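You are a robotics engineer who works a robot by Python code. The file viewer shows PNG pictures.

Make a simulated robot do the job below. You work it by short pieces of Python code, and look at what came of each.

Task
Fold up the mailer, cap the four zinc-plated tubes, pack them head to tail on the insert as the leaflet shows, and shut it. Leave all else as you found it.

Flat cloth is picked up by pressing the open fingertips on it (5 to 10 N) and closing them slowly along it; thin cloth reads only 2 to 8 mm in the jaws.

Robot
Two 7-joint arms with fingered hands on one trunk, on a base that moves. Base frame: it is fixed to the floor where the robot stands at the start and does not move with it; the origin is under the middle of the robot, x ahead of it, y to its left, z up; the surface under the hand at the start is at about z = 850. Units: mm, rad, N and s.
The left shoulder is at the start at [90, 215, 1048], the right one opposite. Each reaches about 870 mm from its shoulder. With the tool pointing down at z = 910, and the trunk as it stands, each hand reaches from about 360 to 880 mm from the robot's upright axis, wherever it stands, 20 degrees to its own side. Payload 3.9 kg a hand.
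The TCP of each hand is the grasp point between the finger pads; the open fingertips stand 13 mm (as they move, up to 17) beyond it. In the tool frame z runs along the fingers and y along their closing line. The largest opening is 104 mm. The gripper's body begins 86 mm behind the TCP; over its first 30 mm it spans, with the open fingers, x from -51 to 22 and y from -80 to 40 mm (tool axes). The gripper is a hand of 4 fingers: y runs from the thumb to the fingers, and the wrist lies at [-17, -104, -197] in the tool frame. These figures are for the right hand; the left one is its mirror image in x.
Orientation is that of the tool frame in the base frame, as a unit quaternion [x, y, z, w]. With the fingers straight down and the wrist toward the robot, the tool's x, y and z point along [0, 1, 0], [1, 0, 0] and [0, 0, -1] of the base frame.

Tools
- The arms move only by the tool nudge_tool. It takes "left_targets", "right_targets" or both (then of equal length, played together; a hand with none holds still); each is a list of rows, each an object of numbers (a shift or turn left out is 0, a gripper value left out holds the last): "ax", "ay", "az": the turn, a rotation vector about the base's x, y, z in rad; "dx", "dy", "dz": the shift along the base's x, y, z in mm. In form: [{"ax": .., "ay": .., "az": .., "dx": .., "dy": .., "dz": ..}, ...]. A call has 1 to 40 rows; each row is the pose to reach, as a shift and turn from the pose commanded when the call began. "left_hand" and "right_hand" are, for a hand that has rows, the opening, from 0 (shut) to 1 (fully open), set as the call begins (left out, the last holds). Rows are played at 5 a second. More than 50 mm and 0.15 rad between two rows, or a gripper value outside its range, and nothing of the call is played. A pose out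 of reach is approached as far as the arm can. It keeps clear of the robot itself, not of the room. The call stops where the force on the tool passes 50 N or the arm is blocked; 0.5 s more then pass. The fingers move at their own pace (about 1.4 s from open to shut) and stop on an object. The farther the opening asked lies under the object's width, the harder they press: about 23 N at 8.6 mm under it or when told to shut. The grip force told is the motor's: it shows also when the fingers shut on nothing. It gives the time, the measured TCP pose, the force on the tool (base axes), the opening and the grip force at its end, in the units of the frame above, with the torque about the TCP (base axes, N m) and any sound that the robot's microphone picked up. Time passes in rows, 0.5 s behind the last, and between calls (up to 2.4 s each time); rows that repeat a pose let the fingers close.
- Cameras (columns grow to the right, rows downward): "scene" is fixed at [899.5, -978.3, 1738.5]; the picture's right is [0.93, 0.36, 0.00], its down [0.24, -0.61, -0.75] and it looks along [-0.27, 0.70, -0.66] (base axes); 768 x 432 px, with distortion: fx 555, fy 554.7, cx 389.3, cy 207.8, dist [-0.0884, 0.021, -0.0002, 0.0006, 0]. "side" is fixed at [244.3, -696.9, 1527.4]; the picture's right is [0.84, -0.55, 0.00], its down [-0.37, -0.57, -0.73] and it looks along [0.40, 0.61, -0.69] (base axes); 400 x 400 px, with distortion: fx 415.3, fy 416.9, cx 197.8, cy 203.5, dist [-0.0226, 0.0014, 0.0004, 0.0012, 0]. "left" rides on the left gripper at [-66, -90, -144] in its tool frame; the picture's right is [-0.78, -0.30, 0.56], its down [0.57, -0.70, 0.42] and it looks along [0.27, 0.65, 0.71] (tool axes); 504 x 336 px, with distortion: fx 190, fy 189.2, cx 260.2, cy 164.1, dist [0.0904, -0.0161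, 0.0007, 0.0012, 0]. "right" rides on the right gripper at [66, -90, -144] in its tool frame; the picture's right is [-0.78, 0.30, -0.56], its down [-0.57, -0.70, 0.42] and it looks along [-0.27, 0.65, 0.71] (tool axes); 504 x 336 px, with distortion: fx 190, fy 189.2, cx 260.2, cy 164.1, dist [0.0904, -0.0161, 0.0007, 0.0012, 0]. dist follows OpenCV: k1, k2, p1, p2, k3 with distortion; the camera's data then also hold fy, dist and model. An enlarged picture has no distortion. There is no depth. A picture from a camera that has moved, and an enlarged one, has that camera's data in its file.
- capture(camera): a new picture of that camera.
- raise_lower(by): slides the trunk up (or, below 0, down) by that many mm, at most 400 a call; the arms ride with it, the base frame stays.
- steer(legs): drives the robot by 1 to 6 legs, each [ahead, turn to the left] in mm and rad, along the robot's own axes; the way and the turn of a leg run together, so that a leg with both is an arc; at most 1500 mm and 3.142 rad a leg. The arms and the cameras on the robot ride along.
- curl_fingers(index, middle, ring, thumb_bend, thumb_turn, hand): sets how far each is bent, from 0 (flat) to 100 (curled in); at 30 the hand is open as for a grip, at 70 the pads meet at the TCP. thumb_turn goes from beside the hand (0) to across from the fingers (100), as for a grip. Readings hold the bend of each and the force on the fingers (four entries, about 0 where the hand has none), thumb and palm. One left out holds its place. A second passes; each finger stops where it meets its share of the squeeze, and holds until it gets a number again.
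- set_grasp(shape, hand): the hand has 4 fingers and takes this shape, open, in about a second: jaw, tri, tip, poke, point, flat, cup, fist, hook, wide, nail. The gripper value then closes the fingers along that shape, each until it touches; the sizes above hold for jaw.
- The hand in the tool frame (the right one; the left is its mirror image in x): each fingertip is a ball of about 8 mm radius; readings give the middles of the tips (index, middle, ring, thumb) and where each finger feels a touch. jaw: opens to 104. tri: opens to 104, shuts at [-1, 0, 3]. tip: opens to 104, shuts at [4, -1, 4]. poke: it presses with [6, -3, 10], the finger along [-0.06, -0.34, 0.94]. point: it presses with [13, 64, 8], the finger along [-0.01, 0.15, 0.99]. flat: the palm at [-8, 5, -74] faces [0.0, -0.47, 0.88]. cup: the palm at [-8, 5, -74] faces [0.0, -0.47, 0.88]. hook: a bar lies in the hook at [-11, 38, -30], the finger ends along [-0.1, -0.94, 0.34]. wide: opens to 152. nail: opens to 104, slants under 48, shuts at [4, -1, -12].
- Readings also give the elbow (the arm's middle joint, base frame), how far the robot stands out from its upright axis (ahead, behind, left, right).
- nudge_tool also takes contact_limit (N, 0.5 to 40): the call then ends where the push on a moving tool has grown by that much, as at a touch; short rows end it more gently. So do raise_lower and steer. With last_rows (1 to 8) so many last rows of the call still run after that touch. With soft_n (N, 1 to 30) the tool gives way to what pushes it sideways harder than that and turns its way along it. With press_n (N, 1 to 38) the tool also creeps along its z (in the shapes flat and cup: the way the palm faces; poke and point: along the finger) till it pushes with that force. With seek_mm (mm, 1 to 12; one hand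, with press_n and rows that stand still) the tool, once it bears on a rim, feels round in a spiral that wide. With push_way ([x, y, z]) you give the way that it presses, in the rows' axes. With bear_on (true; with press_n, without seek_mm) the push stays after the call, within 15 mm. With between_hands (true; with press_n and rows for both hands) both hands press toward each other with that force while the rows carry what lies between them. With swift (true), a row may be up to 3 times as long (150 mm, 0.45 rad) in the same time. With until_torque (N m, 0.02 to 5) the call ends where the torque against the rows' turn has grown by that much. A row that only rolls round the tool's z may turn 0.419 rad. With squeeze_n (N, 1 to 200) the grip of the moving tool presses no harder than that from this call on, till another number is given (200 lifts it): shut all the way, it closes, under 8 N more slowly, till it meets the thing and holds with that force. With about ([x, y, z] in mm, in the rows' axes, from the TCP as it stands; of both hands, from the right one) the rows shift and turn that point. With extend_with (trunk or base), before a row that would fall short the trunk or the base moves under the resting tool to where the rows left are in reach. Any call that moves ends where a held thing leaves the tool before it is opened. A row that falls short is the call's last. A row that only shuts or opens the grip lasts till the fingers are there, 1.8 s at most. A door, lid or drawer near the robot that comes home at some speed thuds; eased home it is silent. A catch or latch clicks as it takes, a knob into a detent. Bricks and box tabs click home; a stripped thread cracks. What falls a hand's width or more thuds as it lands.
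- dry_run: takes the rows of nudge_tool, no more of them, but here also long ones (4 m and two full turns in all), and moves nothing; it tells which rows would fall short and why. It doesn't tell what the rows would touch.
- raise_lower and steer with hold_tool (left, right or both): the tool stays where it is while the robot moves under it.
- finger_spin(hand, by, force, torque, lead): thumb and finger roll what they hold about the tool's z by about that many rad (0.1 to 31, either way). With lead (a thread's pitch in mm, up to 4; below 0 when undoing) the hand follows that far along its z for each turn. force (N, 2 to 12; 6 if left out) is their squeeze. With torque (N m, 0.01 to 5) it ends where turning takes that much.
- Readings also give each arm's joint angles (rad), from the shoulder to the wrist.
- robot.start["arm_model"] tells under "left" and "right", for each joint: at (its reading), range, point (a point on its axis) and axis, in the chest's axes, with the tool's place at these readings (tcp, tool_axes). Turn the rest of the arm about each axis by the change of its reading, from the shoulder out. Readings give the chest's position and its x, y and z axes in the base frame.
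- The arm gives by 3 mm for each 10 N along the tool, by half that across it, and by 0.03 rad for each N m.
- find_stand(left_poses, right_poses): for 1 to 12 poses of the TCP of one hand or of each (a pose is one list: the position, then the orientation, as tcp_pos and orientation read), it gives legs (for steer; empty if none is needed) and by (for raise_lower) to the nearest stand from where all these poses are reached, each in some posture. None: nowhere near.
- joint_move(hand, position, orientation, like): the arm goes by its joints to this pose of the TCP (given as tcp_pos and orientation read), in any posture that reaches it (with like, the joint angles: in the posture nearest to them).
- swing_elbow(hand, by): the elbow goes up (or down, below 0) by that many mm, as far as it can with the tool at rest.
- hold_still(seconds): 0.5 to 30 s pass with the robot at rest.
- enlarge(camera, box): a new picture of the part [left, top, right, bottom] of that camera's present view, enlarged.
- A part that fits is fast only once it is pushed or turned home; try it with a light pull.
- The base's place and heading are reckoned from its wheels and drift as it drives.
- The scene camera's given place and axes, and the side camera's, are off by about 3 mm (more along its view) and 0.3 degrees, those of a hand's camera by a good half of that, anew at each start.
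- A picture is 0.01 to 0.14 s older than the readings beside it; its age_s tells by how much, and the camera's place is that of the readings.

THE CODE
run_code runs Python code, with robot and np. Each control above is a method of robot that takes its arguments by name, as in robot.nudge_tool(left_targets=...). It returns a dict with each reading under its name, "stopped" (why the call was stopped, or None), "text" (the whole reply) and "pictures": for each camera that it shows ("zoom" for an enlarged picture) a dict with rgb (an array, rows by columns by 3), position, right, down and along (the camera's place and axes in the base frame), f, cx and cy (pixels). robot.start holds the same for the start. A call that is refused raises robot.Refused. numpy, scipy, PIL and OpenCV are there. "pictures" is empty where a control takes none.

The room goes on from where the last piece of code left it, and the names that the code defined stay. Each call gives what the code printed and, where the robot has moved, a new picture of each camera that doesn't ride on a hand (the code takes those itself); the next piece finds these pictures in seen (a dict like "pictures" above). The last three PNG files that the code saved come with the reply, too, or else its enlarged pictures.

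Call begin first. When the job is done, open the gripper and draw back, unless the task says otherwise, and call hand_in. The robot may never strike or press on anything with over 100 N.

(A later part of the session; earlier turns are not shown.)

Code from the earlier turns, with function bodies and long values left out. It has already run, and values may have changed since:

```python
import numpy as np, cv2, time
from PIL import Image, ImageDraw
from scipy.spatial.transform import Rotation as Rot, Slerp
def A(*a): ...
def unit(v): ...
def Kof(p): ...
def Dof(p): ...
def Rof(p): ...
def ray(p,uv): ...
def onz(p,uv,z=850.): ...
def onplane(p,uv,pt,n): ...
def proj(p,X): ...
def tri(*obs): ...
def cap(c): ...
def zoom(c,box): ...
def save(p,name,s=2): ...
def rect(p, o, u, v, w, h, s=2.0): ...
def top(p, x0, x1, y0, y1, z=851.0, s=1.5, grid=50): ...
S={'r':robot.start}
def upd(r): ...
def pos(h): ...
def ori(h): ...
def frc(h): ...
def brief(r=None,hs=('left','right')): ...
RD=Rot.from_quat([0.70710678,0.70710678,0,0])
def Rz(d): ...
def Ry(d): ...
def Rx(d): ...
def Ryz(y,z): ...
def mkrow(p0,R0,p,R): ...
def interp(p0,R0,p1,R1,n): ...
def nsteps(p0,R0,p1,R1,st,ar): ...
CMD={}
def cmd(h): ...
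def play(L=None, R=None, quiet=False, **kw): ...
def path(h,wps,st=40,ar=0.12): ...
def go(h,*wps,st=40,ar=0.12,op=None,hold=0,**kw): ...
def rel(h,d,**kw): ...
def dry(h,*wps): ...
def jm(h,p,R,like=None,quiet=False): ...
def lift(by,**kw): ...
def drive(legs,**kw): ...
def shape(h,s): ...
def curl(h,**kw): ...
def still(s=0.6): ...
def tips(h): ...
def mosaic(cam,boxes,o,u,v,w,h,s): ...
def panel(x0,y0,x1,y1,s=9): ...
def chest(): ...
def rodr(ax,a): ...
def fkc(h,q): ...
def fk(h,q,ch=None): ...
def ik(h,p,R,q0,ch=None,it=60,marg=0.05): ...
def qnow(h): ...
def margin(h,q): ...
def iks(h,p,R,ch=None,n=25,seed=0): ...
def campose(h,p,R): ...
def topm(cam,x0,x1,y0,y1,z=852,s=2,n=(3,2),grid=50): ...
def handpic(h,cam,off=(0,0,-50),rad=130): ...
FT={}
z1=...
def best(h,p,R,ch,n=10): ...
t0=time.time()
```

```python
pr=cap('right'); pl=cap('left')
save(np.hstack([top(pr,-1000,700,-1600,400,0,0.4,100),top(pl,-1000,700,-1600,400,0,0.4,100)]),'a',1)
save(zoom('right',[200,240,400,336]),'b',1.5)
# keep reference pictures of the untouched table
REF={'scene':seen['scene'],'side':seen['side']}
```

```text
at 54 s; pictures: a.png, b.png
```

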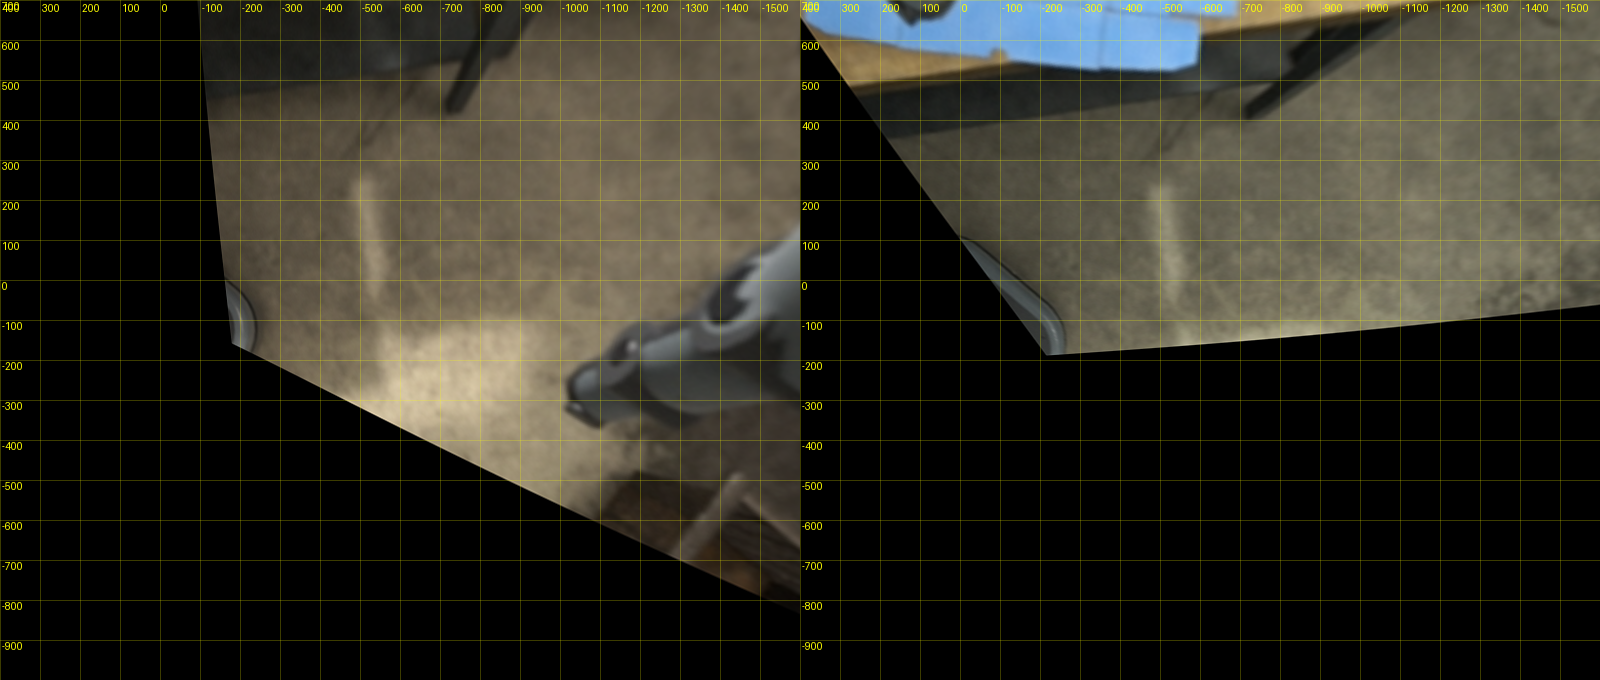

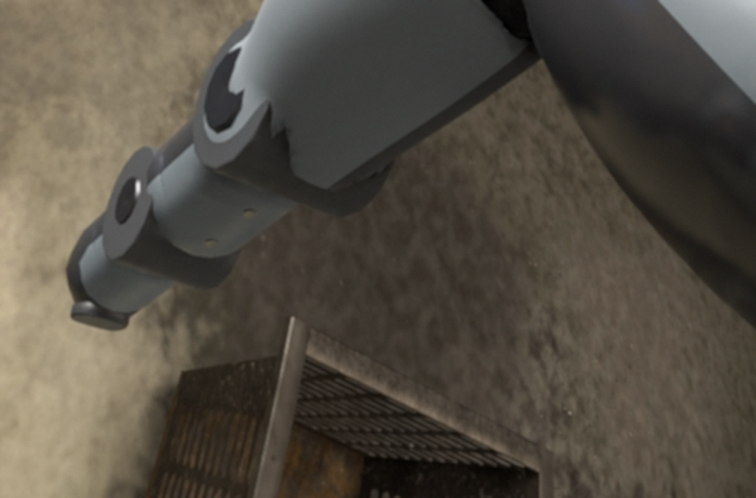

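```python
drive([[0,-0.632],[373,0]])
lift(180)
x,y,hd=S['r']['robot x, y, heading']; Q=Rot.from_euler('z',hd)
for h,sg in (('right',-1),('left',1)):
    p=A(x,y,0)+Q.apply([480,sg*260,1150]); R=Q*Rz(-sg*15)*RD
    qs=[q for q in iks(h,p,R,n=25)]
    qs=sorted(qs,key=lambda q:-margin(h,q).min())
    for q in qs[:6]: print(h,q,round(margin(h,q).min(),2),Q.inv().apply(fk(h,q)[2][3]-A(x,y,0)).round())
```

```text
t 58.4 stopped: None
  left p [38.4, -771.0, 1370.8] y [0.21, -0.98, 0.0] z [0.0, 0.0, -1.0] F [0.0, 0.5, -0.4] T [0.01, -0.01, 0.03] op 103.8 g 0.1 ff [0.0, 0.0, 0.0, 0.0, 0.1, 0.1]
  right p [-354.0, -848.5, 1229.1] y [0.22, -0.98, 0.0] z [-0.0, -0.0, -1.0] F [0.3, 0.5, -0.8] T [0.04, 0.02, 0.01] op 101.5 g 0.1 ff [0.1, 0.0, 0.0, 0.0, 0.0, 0.1]
[-74.2, -354.2, -1.352]
t 61.1 stopped: None
  left p [38.8, -773.2, 1547.9] y [0.21, -0.98, 0.0] z [0.0, 0.0, -1.0] F [0.2, 0.0, -0.1] T [0.02, 0.02, 0.01] op 103.8 g 0.0 ff [0.1, 0.0, 0.1, 0.0, 0.0, 0.0]
  right p [-354.5, -848.4, 1407.9] y [0.22, -0.98, 0.0] z [-0.0, -0.0, -1.0] F [0.4, 0.1, -0.2] T [0.01, 0.01, 0.0] op 101.5 g 0.1 ff [0.0, 0.0, 0.1, 0.0, 0.0, 0.0]
[-71.9, -354.1, 1318.9]
right [ 1.58  1.91 -1.65  2.15 -1.56  0.75 -2.78] 0.22 [ 109. -493. 1423.]
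right [ 0.65  1.89 -0.67  2.13 -1.53  0.77 -2.78] 0.22 [ 108. -495. 1412.]
right [ 0.14  1.16  0.16  2.11 -1.95  1.39 -2.91] 0.09 [ 126. -486. 1214.]
right [ 0.14  1.11  0.17  2.11 -1.98  1.43 -2.93] 0.07 [ 129. -480. 1200.]
right [-1.1   1.92  1.    2.39  1.24 -0.75  0.83] 0.05 [  94. -491. 1419.]
right [-1.1   1.92  1.    2.39  1.24 -0.75  0.83] 0.05 [  94. -491. 1419.]
left [ 1.37  1.91 -1.42  2.16 -1.56  0.76 -2.76] 0.24 [ 111.  497. 1421.]
left [ 1.59  1.91 -1.65  2.16 -1.58  0.75 -2.76] 0.24 [ 111.  497. 1423.]
left [ 0.65  1.89 -0.66  2.13 -1.54  0.78 -2.76] 0.24 [ 111.  499. 1412.]
left [ 0.14  1.16  0.16  2.12 -1.96  1.4  -2.89] 0.11 [ 129.  490. 1213.]
left [ 0.24  0.39  0.08  2.41  0.54 -1.93  0.15] 0.07 [ 174.  331. 1067.]
left [ 0.15  1.06  0.19  2.12 -2.01  1.47 -2.93] 0.07 [ 134.  478. 1189.]
at 61 s; pictures: scene, side
```

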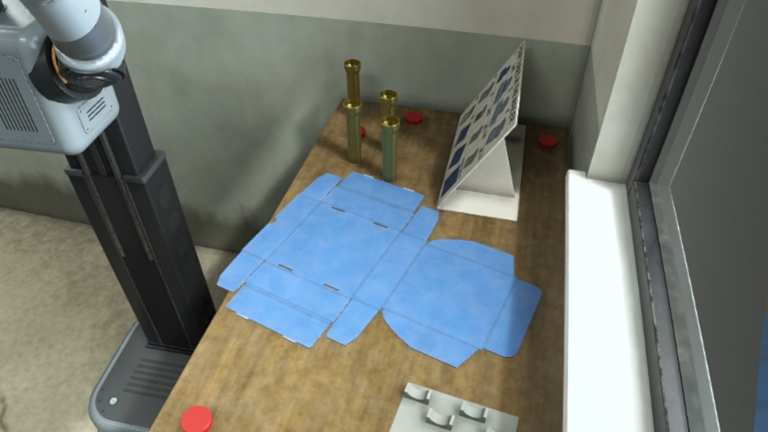

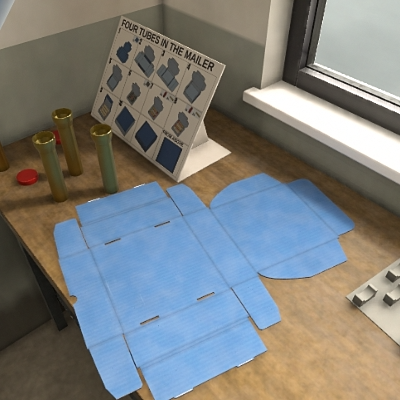

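```python
tg={}
for h,sg in (('right',-1),('left',1)):
    p=A(x,y,0)+Q.apply([540,sg*200,1130]); R=Q*Rz(-sg*10)*Ry(-30)*RD
    q,ok=ik(h,p,R,[0.3,0.5,-0.8,1.9,0,-1.1,0.7]); print(h,q,ok,Q.inv().apply(fk(h,q)[2][3]-A(x,y,0)).round()); tg[h]=(p,R,q)
for h in ('right','left'):
    try: jm(h,*tg[h])
    except robot.Refused as e: print(h,e)
print(S['r']['stands out'])
```

```text
right [-0.03  0.85 -0.32  2.41  0.1  -0.95  0.76] True [  90. -432. 1120.]
left [-0.03  0.84 -0.32  2.41  0.09 -0.96  0.77] True [  92.  435. 1118.]
t 64.5 stopped: None
  right p [-152.3, -925.8, 1129.7] y [0.33, -0.8, 0.5] z [0.2, -0.46, -0.86] F [-0.1, 0.3, 0.4] T [0.0, -0.03, 0.01] op 101.6 g 0.1 ff [0.1, 0.1, 0.1, 0.1, 0.0, 0.0]
  q [-0.012, 1.0, -0.363, 2.4, 0.077, -0.89, 0.927] elbow [-502.7, -545.6, 1154.4]
t 69.0 stopped: None
  left p [237.3, -837.2, 1129.6] y [0.04, -0.86, 0.5] z [0.02, -0.5, -0.86] F [-0.3, -0.1, 0.0] T [0.02, 0.02, 0.03] op 103.9 g 0.0 ff [0.0, 0.0, 0.0, 0.0, 0.1, 0.1]
  q [-0.012, 0.96, -0.367, 2.403, 0.059, -0.918, 0.906] elbow [390.2, -347.7, 1148.1]
[609.0, 235.0, 532.0, 538.0]
at 69 s; pictures: scene, side
```

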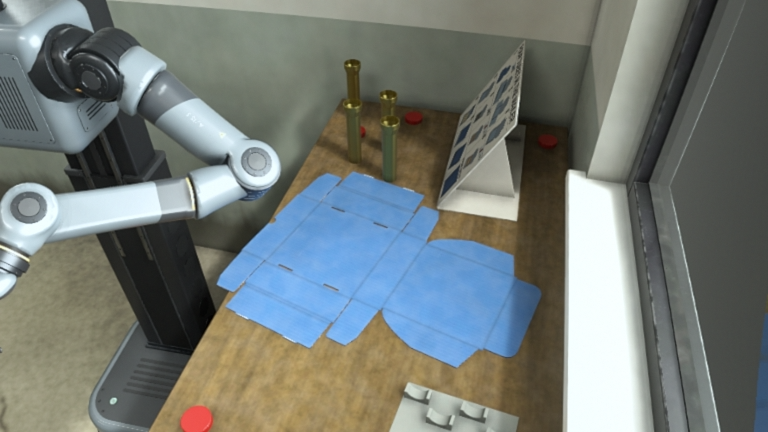

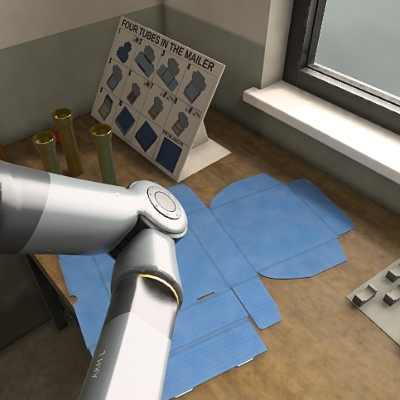

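```python
drive([[0,0.133-S['r']['robot x, y, heading'][2]]])
pr=cap('right'); pl=cap('left')
save(np.hstack([pl['rgb'],pr['rgb']]),'a',1.5)
```

```text
t 73.2 stopped: None
  left p [437.7, -85.7, 1129.6] y [0.86, -0.03, 0.5] z [0.5, -0.02, -0.86] F [0.6, 0.3, -0.3] T [-0.05, 0.02, 0.02] op 103.9 g 0.0 ff [0.1, 0.0, 0.0, 0.1, 0.0, 0.0]
  right p [490.4, -481.7, 1129.8] y [0.82, 0.26, 0.5] z [0.48, 0.16, -0.87] F [-0.4, -0.5, 0.3] T [0.02, 0.0, 0.03] op 101.6 g 0.0 ff [0.0, 0.0, 0.1, 0.0, 0.0, 0.1]
[-72.8, -355.0, 0.132]
at 73 s; pictures: scene, side, a.png
```

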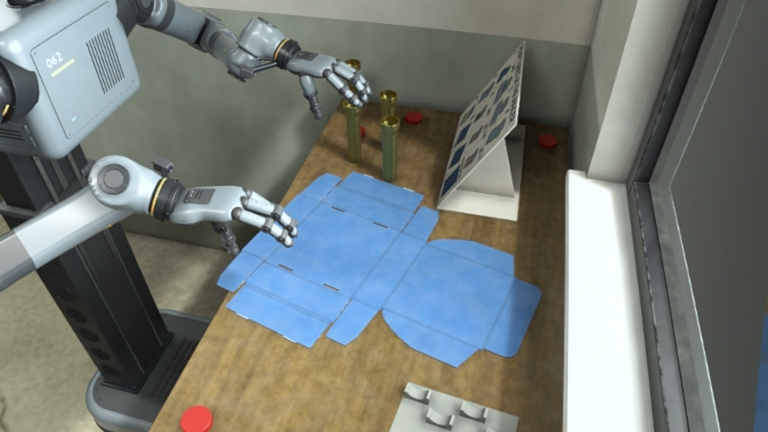

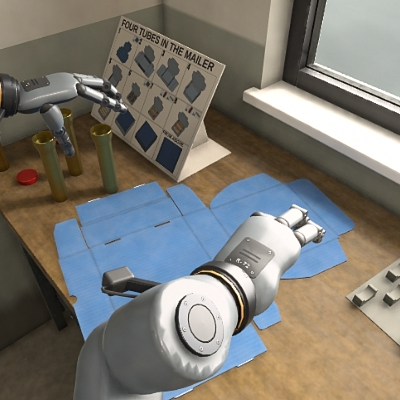

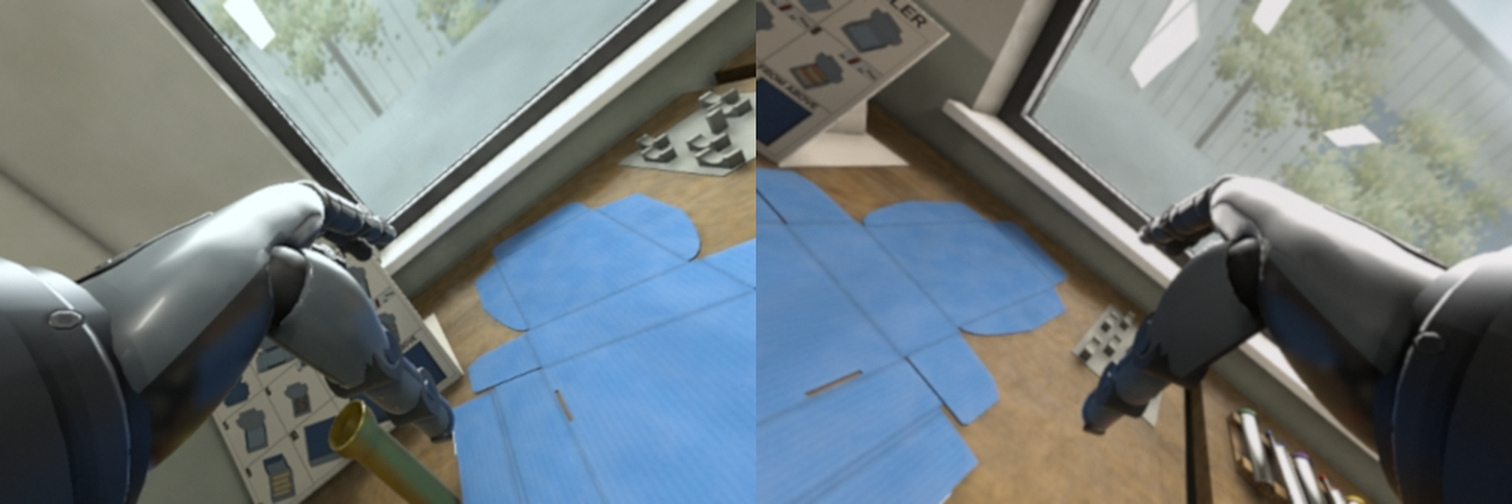

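```python
lib3 = r'''
# W frame = base frame turned by 0.133 rad about z (x into the table, y to the left)
WR=Rot.from_euler('z',0.133); WT=np.zeros(3)
def toW(p): return WR.inv().apply(A(p)-WT)
def toB(p): return WR.apply(A(p))+WT
def pos(h): return toW(S['r'][h+'_tcp_pos'])
def ori(h): return WR.inv()*Rot.from_quat(S['r'][h+'_orientation'])
def frc(h): return WR.inv().apply(A(S['r'][h+'_ft_force']))
def trq(h): return WR.inv().apply(A(S['r'][h+'_torque']))
def chest(): return toW(S['r']['chest position']), WR.inv().as_matrix()@A(S['r']['chest axes']).T
def r1(v,n=1): return np.round(A(v),n).tolist()
def brief(r=None,hs=('left','right')):
    r=S['r']
    print('t',r['time_s'],'stopped:',r['stopped'])
    for h in hs:
        R=ori(h).as_matrix()
        print(' ',h,'p',r1(pos(h)),'y',r1(R[:,1],2),'z',r1(R[:,2],2),'F',r1(frc(h)),'op',r[h+'_opening'],'g',r[h+'_grasp_force'],'ff',r[h+'_finger forces'])
    std=set(robot.start.keys())
    for k in r:
        if k not in std and 'joints allow' not in k: print('  ',k,':',r[k])
def mkrow(p0,R0,p,R):
    d=WR.apply(A(p)-p0); a=WR.apply((R*R0.inv()).as_rotvec())
    return dict(dx=float(d[0]),dy=float(d[1]),dz=float(d[2]),ax=float(a[0]),ay=float(a[1]),az=float(a[2]))
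def jm(h,p,R,like=None,quiet=False):
    kw={} if like is None else {'like':[float(x) for x in like]}
    r=upd(robot.joint_move(hand=h,position=[float(x) for x in toB(p)],orientation=[float(x) for x in (WR*R).as_quat()],**kw)); CMD.pop(h,None)
    if not quiet: brief(r,[h]); print('  q',r[h+'_joint angles'],'elbow',r1(toW(r[h+'_elbow'])))
    return r
COR={c:np.zeros(6) for c in ('scene','side','left','right')}
def rawW(p,c):
    q=dict(p); q['position']=toW(p['position']); q['cam']=c
    for k in ('right','down','along'): q[k]=WR.inv().apply(A(p[k]))
    return q
def corr(q,x):
    # correction in the camera's own axes
    M=Rof(q); q=dict(q); q['position']=q['position']+M.T@x[:3]
    M2=Rot.from_rotvec(x[3:]/1000.).as_matrix().T@M
    q['right'],q['down'],q['along']=M2; return q
def fix(p,c):
    q=rawW(p,c); o=corr(q,COR[c]); o['raw']={k:v for k,v in q.items() if k!='rgb'}; return o
def cap(c): return fix(robot.capture(camera=c)['pictures'][c],c)
def zoom(c,box): return fix(robot.enlarge(camera=c,box=[int(b) for b in box])['pictures']['zoom'],c)
def zat(c,X,rad=100,p=None):
    p=p or cap(c); uv=proj(p,X)[0]; d=(A(X)-p['position'])@p['along']; r=rad*p['f']/d
    H,W=p['rgb'].shape[:2]; rx=r*W/H
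    return zoom(c,[max(0,uv[0]-rx),max(0,uv[1]-r),min(W,uv[0]+rx),min(H,uv[1]+r)])
def both(Lw,Rw,st=40,ar=0.12,hold=0,**kw):
    # Lw,Rw: equally many waypoints for both hands
    pl,Rl=cmd('left'); pr,Rr=cmd('right'); L=[]; R=[]
    for a,b in zip(Lw,Rw):
        a=a if isinstance(a,tuple) else (a,None); b=b if isinstance(b,tuple) else (b,None)
        p1=pl if a[0] is None else A(a[0]); Q1=Rl if a[1] is None else a[1]
        p2=pr if b[0] is None else A(b[0]); Q2=Rr if b[1] is None else b[1]
        n=max(nsteps(pl,Rl,p1,Q1,st,ar),nsteps(pr,Rr,p2,Q2,st,ar))
        L+=interp(pl,Rl,p1,Q1,n); R+=interp(pr,Rr,p2,Q2,n); pl,Rl,pr,Rr=p1,Q1,p2,Q2
    return play(L=L+[L[-1]]*hold,R=R+[R[-1]]*hold,**kw)
'''
open('lib3.py','w').write(lib3); exec(lib3); CMD.clear()
np.set_printoptions(precision=1)
brief(); print(chest())
REFW={k:fix(v,k) for k,v in REF.items()}
views=[]
both([([430,-130,1080],Rz(-10)*RD)],[([430,-470,1060],Rz(10)*RD)])
views+=[cap('left'),cap('right')]
both([([560,-180,1020],Rz(-20)*RD)],[([600,-480,1000],Rz(0)*RD)])
views+=[cap('left'),cap('right')]
print(qnow('left'),qnow('right'))
save(np.hstack([top(v,200,950,-750,50,852,0.8) for v in views[:2]]),'a',1)
save(np.hstack([top(v,200,950,-750,50,852,0.8) for v in (views[3],REFW['scene'])]),'b',1)
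```

```text
t 73.2 stopped: None
  left p [422.5, -143.0, 1129.6] y [0.85, -0.15, 0.5] z [0.5, -0.09, -0.86] F [0.6, 0.2, -0.3] op 103.9 g 0.0 ff [0.1, 0.0, 0.0, 0.1, 0.0, 0.0]
  right p [422.2, -542.5, 1129.8] y [0.85, 0.15, 0.5] z [0.49, 0.09, -0.87] F [-0.5, -0.4, 0.3] op 101.6 g 0.0 ff [0.0, 0.0, 0.1, 0.0, 0.0, 0.1]
(array([-118. , -342. , 1320.6]), array([[ 1.,  0.,  0.],
       [-0.,  1., -0.],
       [ 0.,  0.,  1.]]))
t 75.3 stopped: None
  left p [431.2, -131.2, 1080.0] y [0.98, -0.17, 0.0] z [0.0, -0.0, -1.0] F [-0.4, -0.6, -0.3] op 103.9 g 0.1 ff [0.0, 0.0, 0.0, 0.0, 0.0, 0.0]
  right p [431.4, -468.8, 1058.3] y [0.98, 0.17, 0.0] z [0.0, 0.0, -1.0] F [0.1, -0.4, 0.0] op 101.6 g 0.0 ff [0.0, 0.0, 0.0, 0.0, 0.0, 0.1]
t 76.8 stopped: None
  left p [559.6, -177.3, 1021.0] y [0.94, -0.34, 0.0] z [-0.0, -0.0, -1.0] F [1.1, -0.0, 1.4] op 103.9 g 0.1 ff [0.0, 0.0, 0.0, 0.0, 0.1, 0.0]
  right p [599.2, -481.4, 1001.2] y [1.0, 0.0, 0.01] z [0.01, -0.0, -1.0] F [0.1, -0.2, 0.1] op 101.6 g 0.1 ff [0.1, 0.0, 0.1, 0.1, 0.1, 0.0]
[ 0.7  0.7 -0.7  1.6  0.8 -1.1  0.4] [ 0.8  0.6 -0.8  1.4  0.5 -1.1  0.8]
at 77 s; pictures: scene, side, a.png, b.png
```

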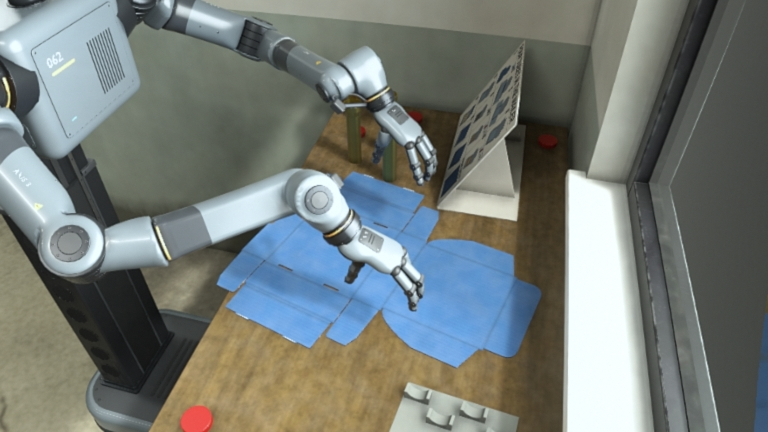

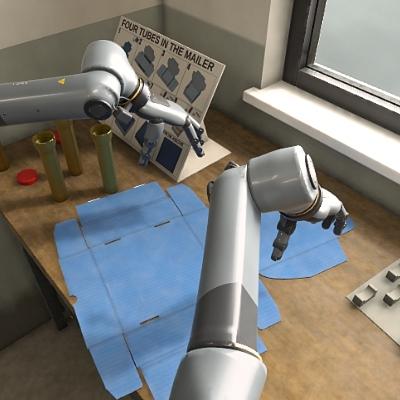

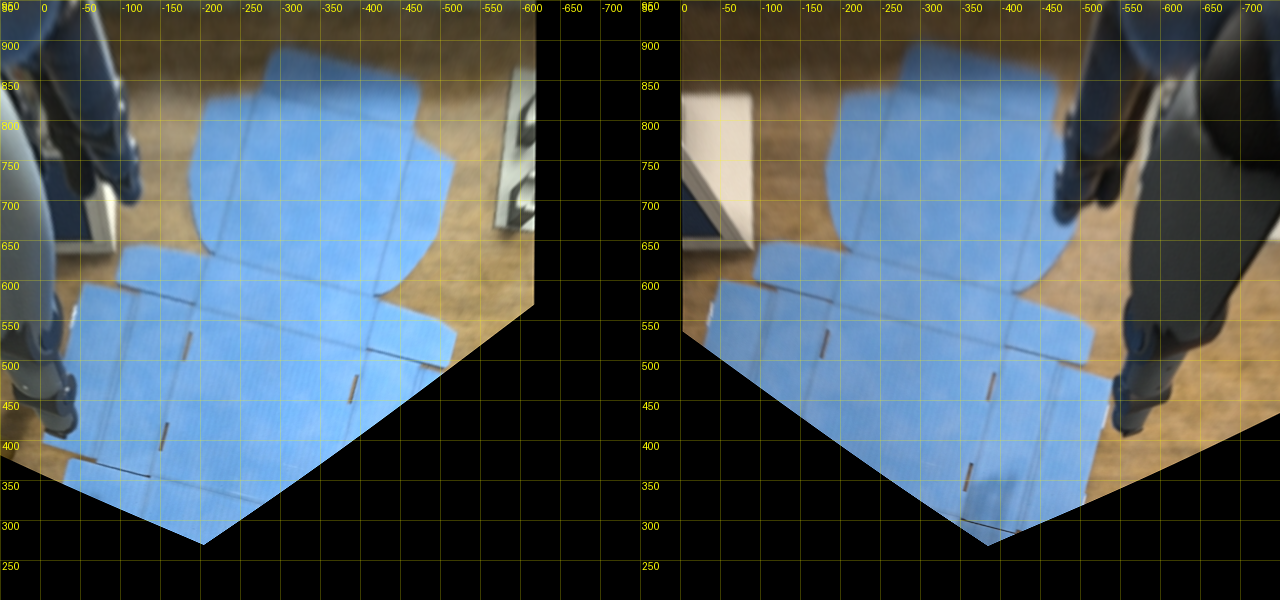

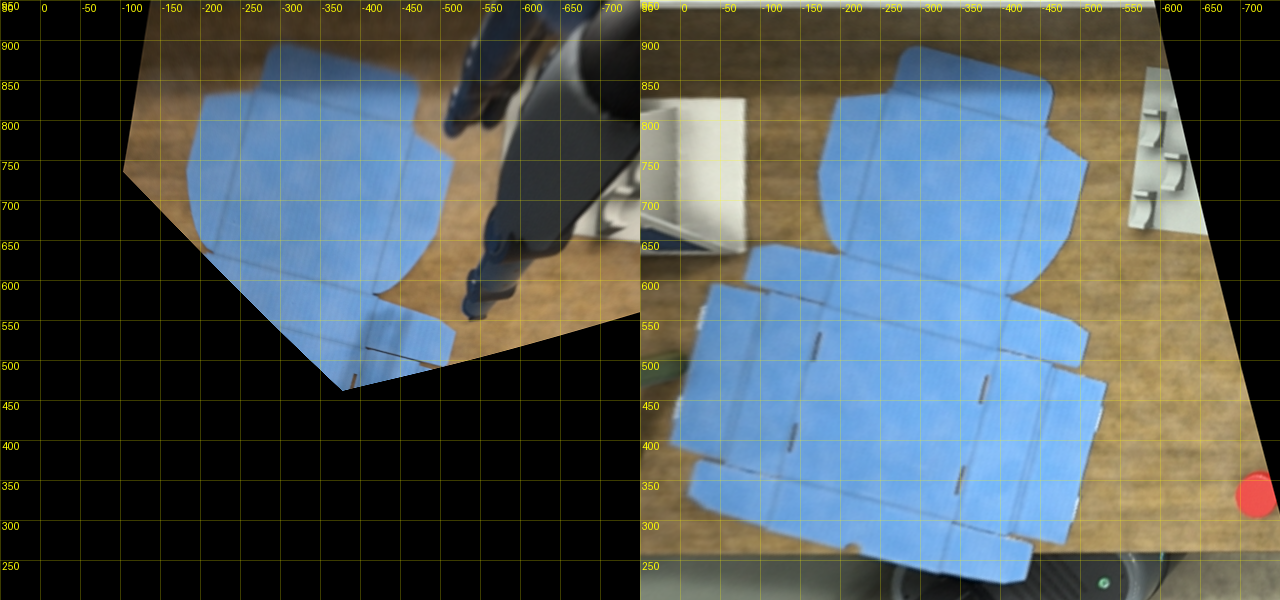

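```python
go('left',([400,-130,1100],Rz(-10)*RD),quiet=True)
go('right',([520,-470,1000],Rz(60)*RD),quiet=True); views.append(cap('right'))
go('right',([380,-380,980],Rz(0)*RD),quiet=True); views.append(cap('right'))
go('right',([400,-600,930],Rz(20)*RD),quiet=True)
shape('right','poke'); still(0.8); print(S['r']['right_fingertips']); views.append(cap('right'))
go('right',[400,-600,875],quiet=True)
r=go('right',[400,-600,845],st=3,contact_limit=2.0)
print(tips('right')[0], r['text'][-900:])
still(0.6); brief(hs=['right']); print(tips('right')[0])
pt_scene=zat('scene',tips('right')[0],50); save(pt_scene,'a',1); print(proj(pt_scene,tips('right')[0]))
tip_touch=tips('right')[0]
rel('right',[0,0,40])
```

```text
poke [[6.0, -5.9, 0.5], [-11.1, -1.6, -42.6], [-30.2, -6.7, -46.9], [18.7, 2.2, -31.7]] [73.0, 91.0, 91.0, 100.0, 85.0]
[[6.2, -12.2, -1.6], [-11.5, -3.1, -46.1], [-29.9, -7.1, -53.8], [16.6, -2.1, -33.7]]
t 90.9 stopped: stopped in row 8 (right hand): the force on the tool changed by as much as was asked; the commanded pose now lies on the row's line, as far along as the tool got
  right p [400.4, -600.6, 856.0] y [0.94, 0.34, 0.0] z [0.0, 0.0, -1.0] F [-0.3, -0.2, 0.0] op 0.0 g 0.0 ff [0.8, 0.1, 0.1, 0.0, 0.0, 0.1]
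   right_touch : [[9.9, -11.3, 6.1], None, None, None]
   stopped in row 8 (right hand) : the force on the tool changed by as much as was asked; the commanded pose now lies on the row's line, as far along as the tool got
[ 386.8 -598.9  857.6] 
right_opening: 0.0
right_grasp_force: 0.0
right_shape: poke
right_bend: [75.0, 93.0, 95.0, 100.0, 85.0]
right_finger forces: [0.8, 0.1, 0.1, 0.0, 0.0, 0.1]
right_fingertips: [[6.2, -12.2, -1.6], [-11.5, -3.1, -46.1], [-29.9, -7.1, -53.8], [16.6, -2.1, -33.7]]
right_touch: [[9.9, -11.3, 6.1], -, -, -]
right_joint angles: [0.138, 1.023, -0.745, 1.861, 0.506, -0.665, 0.555]
right_elbow: [114.7, -789.4, 1156.9]
right joints allow a turn about the tool's z of: [3.491, -3.491]
trunk travel left (down, up): [-774.0, 166.0]
robot x, y, heading: [-72.8, -355.0, 0.131]
stands out: [597.0, 242.0, 548.0, 536.0]
chest position: [-70.2, -352.5, 1320.4]
chest axes: [[0.9914, 0.1308, -0.0002], [-0.1308, 0.9914, -0.0001], [0.0002, 0.0001, 1.0]]
stopped in row 8 (right hand): the force on the tool changed by as much as was asked; the commanded pose now lies on the row's line, as far along as the tool got
t 91.5 stopped: None
  right p [400.3, -600.8, 857.0] y [0.94, 0.34, 0.0] z [0.0, 0.0, -1.0] F [-0.5, -1.2, 1.7] op 0.0 g 0.1 ff [2.5, 0.1, 0.0, 0.1, 0.1, 0.1]
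   left_mean force : [-0.16, -0.24, 0.12]
   right_mean force : [-0.34, -0.26, 2.04]
   right_touch : [[10.0, -8.0, 7.3], None, None, None]
[ 389.2 -598.4  858.2]
[[393.  216.6]]
t 92.4 stopped: None
  right p [401.4, -598.7, 898.2] y [0.94, 0.34, 0.0] z [0.0, 0.0, -1.0] F [-0.7, 0.4, -0.7] op 0.0 g 0.0 ff [0.0, 0.1, 0.0, 0.0, 0.1, 0.0]
at 92 s; pictures: scene, side, a.png
```

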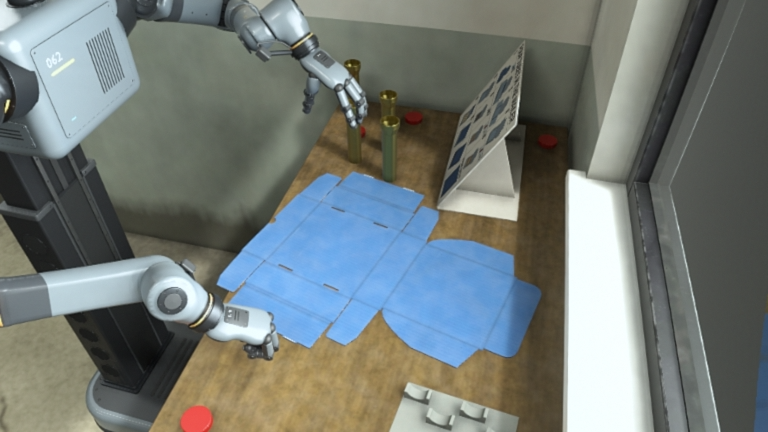

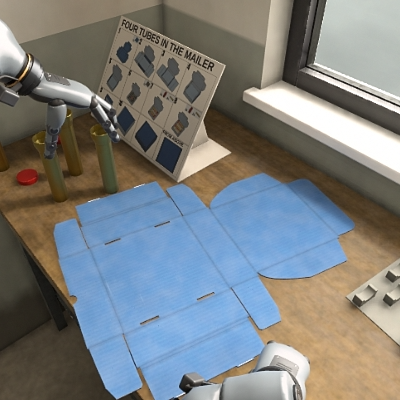

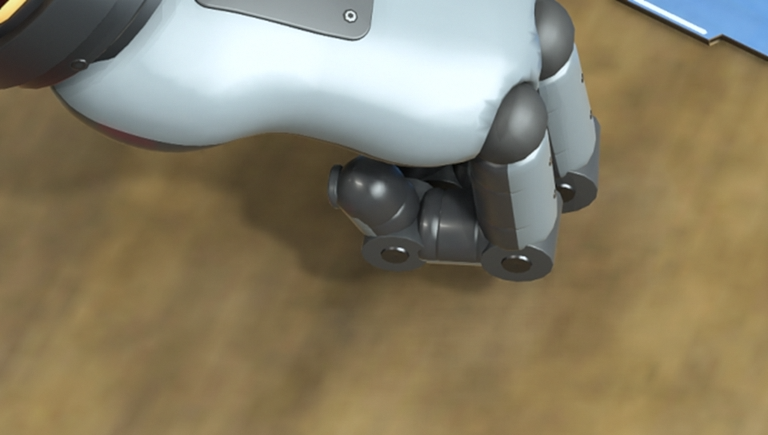

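```python
from scipy.optimize import least_squares
X0,X1,Y0,Y1,SS,ZZ=200,950,-780,60,1.5,852.
def gtop(p): 
    im=top(p,X0,X1,Y0,Y1,ZZ,SS,0).astype(np.float32)
    return im
def feat(im): 
    s=im.sum(2)+1; return cv2.GaussianBlur((im[:,:,2]/s*3).astype(np.float32),(0,0),1.0)
ref=REFW['scene']; rt=gtop(ref); rf=feat(rt)
blue=(rf>1.1).astype(np.uint8); blue=cv2.morphologyEx(blue,cv2.MORPH_CLOSE,np.ones((15,15)))
n_,lab,st_,_=cv2.connectedComponentsWithStats(blue); big=1+np.argmax(st_[1:,4]); mask=cv2.dilate((lab==big).astype(np.uint8),np.ones((7,7)))
pts=cv2.goodFeaturesToTrack(rf,40,0.02,25,mask=mask,blockSize=11)[:,0,:].round().astype(int)
def px2W(u,v): return A(X1-v/SS,Y1-u/SS,ZZ)
obs=[]; allv=[ref,REFW['side']]+views
for vi,p in enumerate(allv):
    im=gtop(p); f=feat(im); valid=im.sum(2)>0; cnt=0
    for k,(a,b) in enumerate(pts):
        if vi==0: obs.append((vi,k,proj(p,px2W(a,b))[0])); continue
        w=22; m=30
        if min(a,b)<w+m or a+w+m>=f.shape[1] or b+w+m>=f.shape[0]: continue
        cc=cv2.matchTemplate(f[b-w-m:b+w+m+1,a-w-m:a+w+m+1],rf[b-w:b+w+1,a-w:a+w+1],cv2.TM_CCOEFF_NORMED)
        j,i=np.unravel_index(cc.argmax(),cc.shape)
        if cc[j,i]<0.9 or min(i,j)==0 or max(i,j)==2*m: continue
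        if not valid[b+j-m-w:b+j-m+w,a+i-m-w:a+i-m+w].all(): continue
        di=0.5*(cc[j,i-1]-cc[j,i+1])/(cc[j,i-1]-2*cc[j,i]+cc[j,i+1]); dj=0.5*(cc[j-1,i]-cc[j+1,i])/(cc[j-1,i]-2*cc[j,i]+cc[j+1,i])
        obs.append((vi,k,proj(p,px2W(a+i-m+di,b+j-m+dj))[0])); cnt+=1
    print(vi,p['cam'],cnt)
cams=['scene','side','left','right']
P0=np.array([px2W(a,b)[:2] for a,b in pts])
dirs=[Rof(allv[vi]['raw'])@ray(allv[vi]['raw'],uv) for vi,k,uv in obs]
def res(x):
    C={c:x[6*i:6*i+6] for i,c in enumerate(cams)}; P=x[24:].reshape(-1,2)
    V=[corr(p['raw'],C[p['cam']]) for p in allv]; out=[]
    for (vi,k,uv),d in zip(obs,dirs):
        dd=Rof(V[vi]).T@d; o=V[vi]['position']; out+=list((o+dd*(ZZ-o[2])/dd[2])[:2]-P[k])
    pri=np.r_[x[:12]/np.tile([15,15,5,10,10,10],2),x[12:24]/np.tile([1.7,1.7,1.7,3,3,3],2)]
    return np.r_[np.array(out)/1.0,pri]
sol=least_squares(res,np.r_[np.zeros(24),P0.ravel()],loss='soft_l1')
e=res(sol.x)[:-24].reshape(-1,2)
for vi in range(len(allv)):
    ee=np.array([e[i] for i,o in enumerate(obs) if o[0]==vi]); 
    if len(ee): print(vi,allv[vi]['cam'],len(ee),ee.mean(0),np.sqrt((ee**2).sum(1).mean()).round(2))
for i,c_ in enumerate(cams): COR[c_]=sol.x[6*i:6*i+6]; print(c_,COR[c_])
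```

```text
0 scene 0
1 side 33
2 left 18
3 right 19
4 left 10
5 right 10
6 right 19
7 right 16
8 right 17
0 scene 40 [-0.1 -0.2] 2.39
1 side 33 [0.6 0.2] 3.89
2 left 18 [-0.4  0. ] 0.93
3 right 19 [-0.4  1. ] 3.23
4 left 10 [-0.4  1.7] 7.79
5 right 10 [-0.6  0.5] 0.96
6 right 19 [ 0.7 -0.1] 2.31
7 right 16 [ 0.3 -1.5] 4.78
8 right 17 [-1.8 -0.4] 2.65
scene [ -3.5  -5.1  -6.3 -10.6   3.5   3.1]
side [-3.8 -5.1 -5.2 -4.7 15.7  4.9]
left [-0.4 -0.7  2.4  3.8 -1.4  3.6]
right [ 1.3 -1.5 -0.4 -8.2 -0.2  2.1]
at 92 s; pictures: none, as the robot has not moved
```

```python
for thr in (4,2):
    e=res(sol.x)[:-24].reshape(-1,2); keep=np.linalg.norm(e,axis=1)<thr
    obs=[o for o,k in zip(obs,keep) if k]; dirs=[d for d,k in zip(dirs,keep) if k]
    sol=least_squares(res,sol.x,loss='soft_l1')
e=res(sol.x)[:-24].reshape(-1,2)
for vi in range(len(allv)):
    ee=np.array([e[i] for i,o in enumerate(obs) if o[0]==vi]); 
    if len(ee): print(vi,allv[vi]['cam'],len(ee),ee.mean(0),np.sqrt((ee**2).sum(1).mean()).round(2))
for i,c_ in enumerate(cams): COR[c_]=sol.x[6*i:6*i+6]; print(c_,COR[c_])
go('right',([330,-640,1050],Rz(20)*RD),quiet=True)
def boxview(cam,c,yaw,u0=-200,u1=470,v0=-280,v1=280,z=852.5,s=2,n=(3,3),grid=50):
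    Q=Rz(yaw); U=Q.apply([1,0,0]); V=Q.apply([0,1,0]); c=A(c[0],c[1],z)
    p=cap(cam); H,W=p['rgb'].shape[:2]; o=c+U*u1+V*v1
    f=lambda q: rect(q,o,-V,-U,v1-v0,u1-u0,s)
    base=f(p).copy(); us=np.linspace(u0,u1,n[0]+1); vs=np.linspace(v0,v1,n[1]+1)
    for i in range(n[0]):
        for j in range(n[1]):
            uv=proj(p,[c+U*a+V*b for a in us[i:i+2] for b in vs[j:j+2]])
            b=[max(0,uv[:,0].min()-3),max(0,uv[:,1].min()-3),min(W,uv[:,0].max()+3),min(H,uv[:,1].max()+3)]
            if b[2]-b[0]<10 or b[3]-b[1]<10: continue
            zz=zoom(cam,b); im=f(zz); m=f({**zz,'rgb':np.full_like(zz['rgb'],255)})[:,:,0]>=255
            m=cv2.erode(m.astype(np.uint8),np.ones((5,5)))>0
            mm=np.zeros_like(m); mm[int((u1-us[i+1])*s):int((u1-us[i])*s)+1,int((v1-vs[j+1])*s):int((v1-vs[j])*s)+1]=True
            base[m&mm]=im[m&mm]
    im=Image.fromarray(base); d=ImageDraw.Draw(im,'RGBA')
    if grid:
        for x in range(int(np.ceil(u0/grid))*grid,int(u1)+1,grid):
            d.line([(0,(u1-x)*s),(im.width,(u1-x)*s)],fill=(255,255,0,50)); d.text((2,(u1-x)*s),str(x),fill=(255,255,0,255))
        for y in range(int(np.ceil(v0/grid))*grid,int(v1)+1,grid):
            d.line([((v1-y)*s,0),((v1-y)*s,im.height)],fill=(255,255,0,50)); d.text(((v1-y)*s+2,2),str(y),fill=(255,255,0,255))
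    return np.array(im)
save(boxview('scene',(436,-273),-14),'a',1)
```

```text
0 scene 38 [-0.  0.] 0.56
1 side 30 [-0. -0.] 0.56
2 left 18 [-0.2  0. ] 0.76
3 right 18 [0.2 0.5] 0.87
4 left 3 [ 1.7 -0.3] 1.84
5 right 10 [-0.3  0.1] 0.59
6 right 16 [ 0.3 -0.1] 1.11
7 right 11 [ 0.6 -0.8] 1.36
8 right 11 [-0.8 -0.3] 1.16
scene [ -2.6  -4.5  -4.2 -10.3   2.2   2.5]
side [-1.4 -4.4 -3.7 -4.4 12.9  4.6]
left [-0.3 -1.3  1.6  1.6 -1.3  3.1]
right [  1.1  -2.1  -0.2 -10.2  -0.5   1.2]
at 94 s; pictures: scene, side, a.png
```

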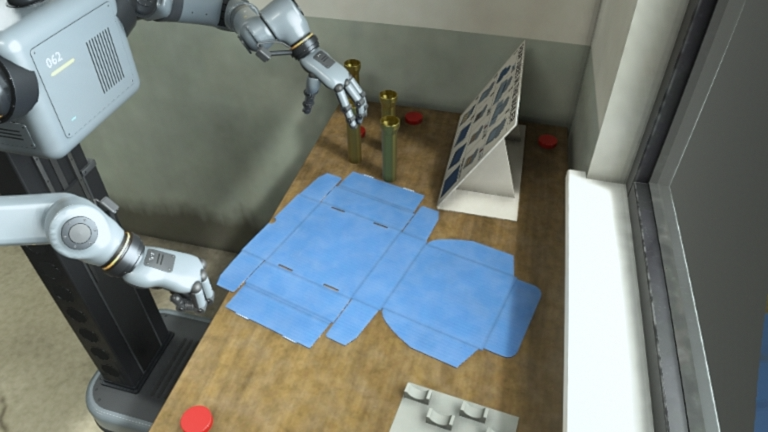

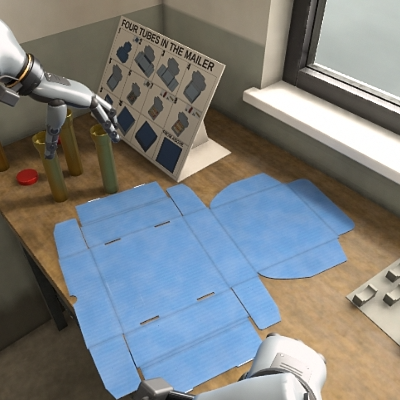

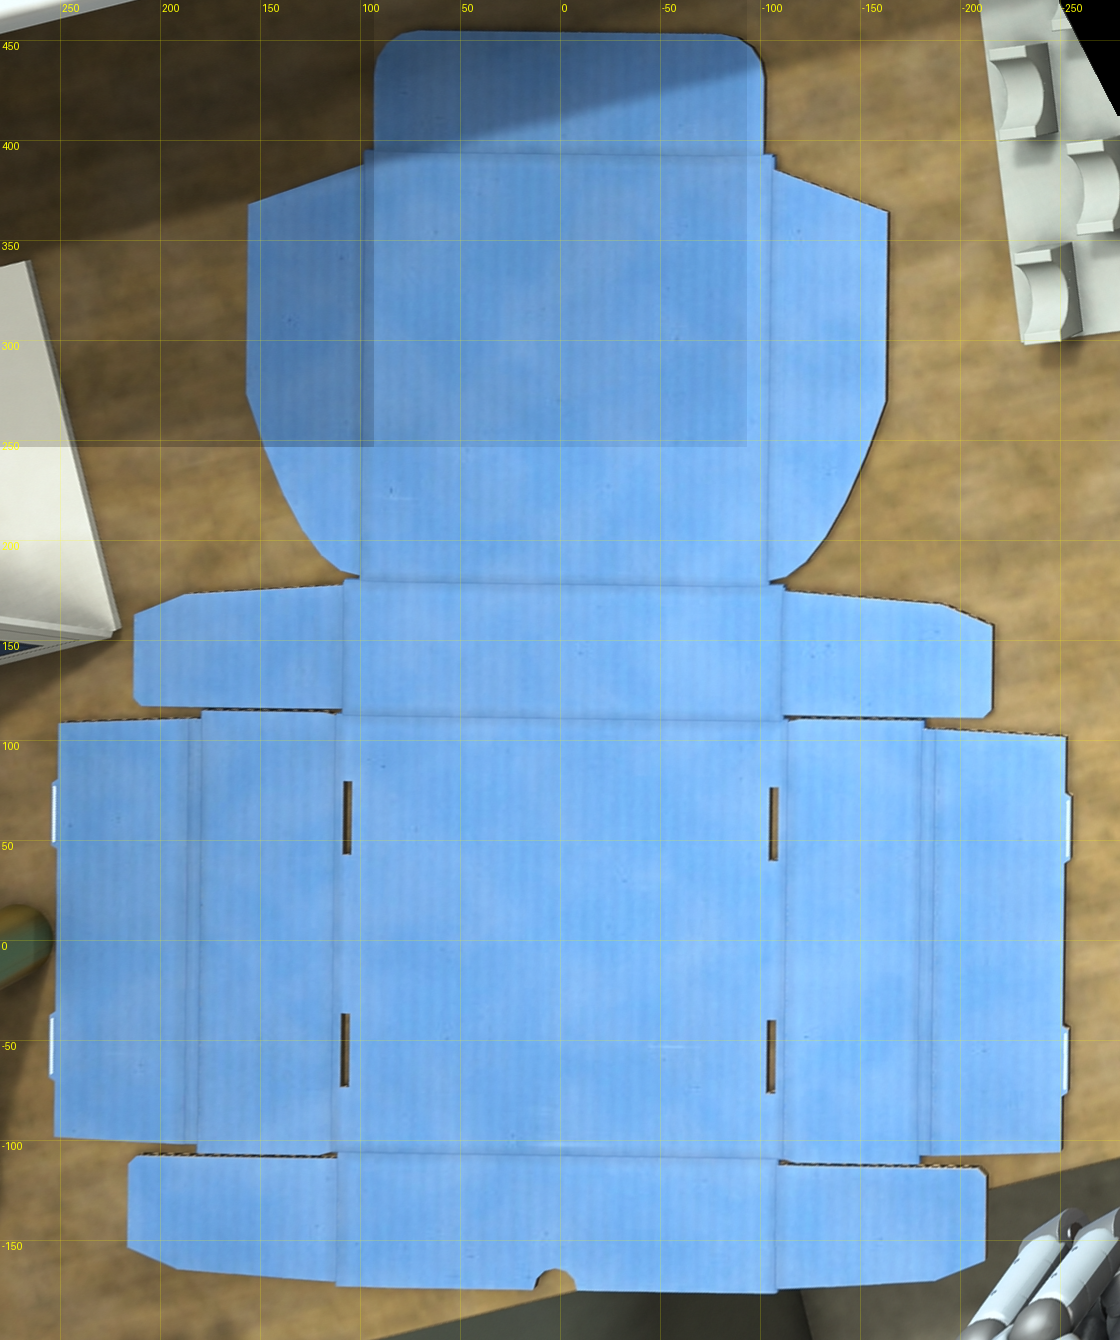

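```python
lib4 = r'''
BOX=dict(c=A(438,-273,850),yaw=-14.7)
def B(u,v,w=0): return BOX['c']+Rz(BOX['yaw']).apply([u,v,w])
def BR(R): return Rz(BOX['yaw'])*R
def inB(p): return Rz(-BOX['yaw']).apply(A(p)-BOX['c'])
TH=2.8
def panels(a):
    # a: angles in degrees. returns dict name -> polygon in box axes (hinges on the top face)
    g=lambda k:a.get(k,0.); out={}
    def T(R,o,P): return R.apply(A(P))+o
    def pl(P): return [[x,y,0] for x,y in P]
    z0=A(0,0,TH)
    out['base']=A(pl([(-109.5,-113),(109.5,-113),(109.5,113),(-109.5,113)]))+z0
    for s in (1,-1):
        for t in (1,-1): out['slot%d%d'%(s,t)]=A(pl([(t*40,s*104.5),(t*76,s*104.5),(t*76,s*108.5),(t*40,s*108.5)]))+z0
    for nm,t in (('F',-1),('B',1)):
        R=Ry(-t*g(nm)); o=z0+[t*109.5,0,0]
        out[nm]=T(R,o,pl([(0,-110.2),(t*67.3,-110.2),(t*67.3,110.2),(0,110.2)]))
        for sn,s in (('L',1),('R',-1)):
            Re=R*Rx(s*g(nm+sn)); oe=T(R,o,[0,s*110.2,0])
            out[nm+sn]=T(Re,oe,pl([(t*2,0),(t*2,s*100),(t*6,s*104.3),(t*48,s*104.3),(t*59,s*79),(t*64.5,0)]))
        if nm=='B':
            Rl=R*Ry(-g('lid')); ol=T(R,o,[67.3,0,0])
            out['lid']=T(Rl,ol,pl([(0,-102.5),(214.5,-102.5),(214.5,102.5),(0,102.5)]))
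            out['T']=T(Rl*Ry(-g('T')),T(Rl,ol,[214.5,0,0]),pl([(0,-97.5),(42,-97.5),(55,-92),(60.5,-78),(60.5,78),(55,92),(42,97.5),(0,97.5)]))
            for sn,s in (('L',1),('R',-1)):
                out['D'+sn]=T(Rl*Rx(s*g('D'+sn)),T(Rl,ol,[0,s*102.5,0]),pl([(2,0),(5,s*9),(14,s*20),(30,s*31),(55,s*43),(93,s*57.5),(187,s*57.5),(207,0)]))
    for sn,s in (('L',1),('R',-1)):
        R=Rx(s*g('S'+sn)); o=z0+[0,s*113,0]
        out['S'+sn]=T(R,o,pl([(-110,0),(-110,s*67.5),(110,s*67.5),(110,0)]))
        R2=R*Rx(s*g('I'+sn)/2); o2=T(R,o,[0,s*67.5,0]); o3=T(R2,o2,[0,s*6.5,0]); R3=R2*Rx(s*g('I'+sn)/2)
        out['I'+sn]=T(R3,o3,pl([(-106.5,0),(-103.5,s*64.7),(103.5,s*64.7),(106.5,0)]))
    return out
def overlay(p,a,s=1.,only=None,pts=None):
    im=Image.fromarray(p['rgb'])
    if s!=1: im=im.resize((int(im.width*s),int(im.height*s)),Image.LANCZOS)
    d=ImageDraw.Draw(im,'RGBA')
    if a is not None:
      for k,P in panels(a).items():
        if only and not any(k==o or (o=='slot' and k.startswith('slot')) for o in only): continue
        W=np.array([B(*x) for x in P]); W=np.vstack([W,W[:1]])
        W=np.vstack([np.linspace(W[i],W[i+1],6) for i in range(len(W)-1)])
        c=(W-p['position'])@Rof(p).T
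        if (c[:,2]<20).any() or ((c[:,0]**2+c[:,1]**2)/c[:,2]**2>3.2).any(): continue
        uv=(proj(p,W)+0.5)*s-0.5; d.line([tuple(x) for x in uv],fill=(255,60,0,200),width=1)
    if pts is not None:
        for X in np.atleast_2d(pts):
            x,y=(proj(p,X)[0]+0.5)*s-0.5; d.ellipse([x-3,y-3,x+3,y+3],outline=(255,255,0,255))
    return np.array(im)
def touch(h):
    t=S['r'].get(h+'_touch')
    if not t: return None
    return [None if x is None else r1(inB(pos(h)+ori(h).apply(x))) for x in t]
'''
open('lib4.py','w').write(lib4); exec(lib4)
shape('right','jaw')
R0=BR(Rz(20)*RD)
go('right',(B(0,-60,120),R0),(B(0,-10,30),R0),op=1.0,quiet=True)
print(tips('right'))
go('right',B(0,-10,0),st=3,contact_limit=3.0); print(touch('right'))
```

```text
jaw [[12.9, 54.8, 4.4], [-10.6, 55.9, 4.5], [-35.1, 53.8, 1.7], [2.2, -55.9, 2.4]] [33.0, 33.0, 34.0, 33.0, 97.0]
[[ 493.8 -262.1  877.2]
 [ 496.5 -285.   876.4]
 [ 499.6 -308.9  880.4]
 [ 376.3 -285.7  878.5]]
t 100.2 stopped: stopped in row 7 (right hand): the force on the tool changed by as much as was asked; the commanded pose now lies on the row's line, as far along as the tool got
  right p [436.2, -280.2, 865.0] y [1.0, 0.09, 0.0] z [0.0, -0.0, -1.0] F [-0.1, 0.6, 0.0] op 94.2 g 0.1 ff [0.0, 0.7, 0.0, 0.0, 0.0, 0.0]
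   right_touch : [None, [-10.9, 62.4, 12.2], None, None]
   stopped in row 7 (right hand) : the force on the tool changed by as much as was asked; the commanded pose now lies on the row's line, as far along as the tool got
[None, [62.5, 3.6, 3.0], None, None]
at 100 s; pictures: scene, side
```

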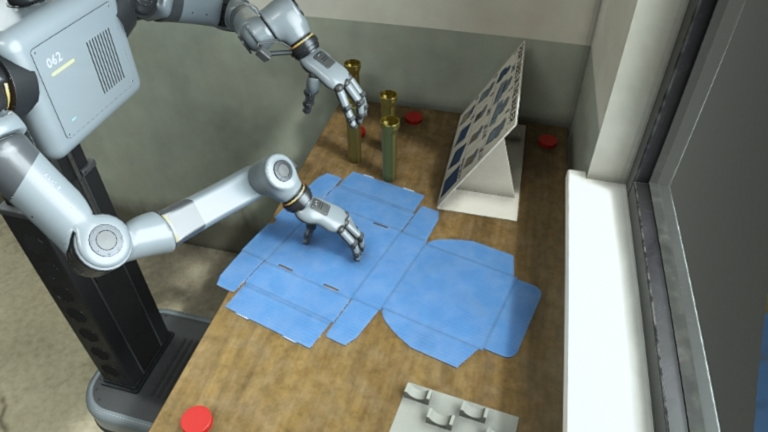

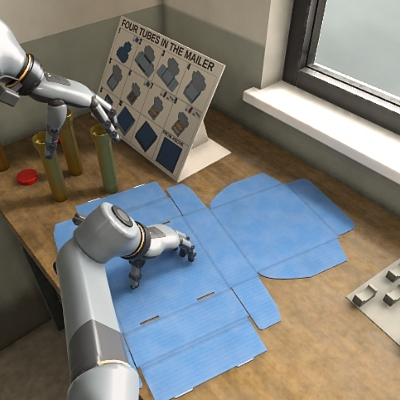

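```python
r=go('right',None,hold=4,press_n=6); print(touch('right'))
p0=pos('right')
r=go('right',p0+[-15,-42,0],st=8,press_n=6); print(touch('right'))
BOX['c']=BOX['c']+np.r_[(pos('right')-p0)[:2],0]
save(overlay(cap('scene'),{},1.6),'a',1)
```

```text
t 103.5 stopped: None
  right p [437.1, -279.9, 864.6] y [1.0, 0.09, 0.01] z [0.01, -0.0, -1.0] F [-0.7, -0.5, 4.5] op 93.8 g 0.0 ff [0.0, 5.5, 0.0, 0.0, 0.0, 0.1]
   left_mean force : [-0.12, 0.23, -0.06]
   right_mean force : [-0.48, -0.81, 4.36]
   right_touch : [None, [-11.4, 62.7, 11.6], None, None]
[None, [63.9, 3.7, 3.9], None, None]
t 105.3 stopped: None
  right p [422.0, -320.4, 865.4] y [1.0, 0.1, 0.02] z [0.02, 0.0, -1.0] F [1.3, 2.6, 6.6] op 94.3 g 0.1 ff [0.0, 6.5, 0.1, 0.0, 0.0, 0.0]
   right_touch : [None, [-12.6, 62.5, 12.5], None, None]
[None, [59.8, -39.9, 4.0], None, None]
at 105 s; pictures: scene, side, a.png
```

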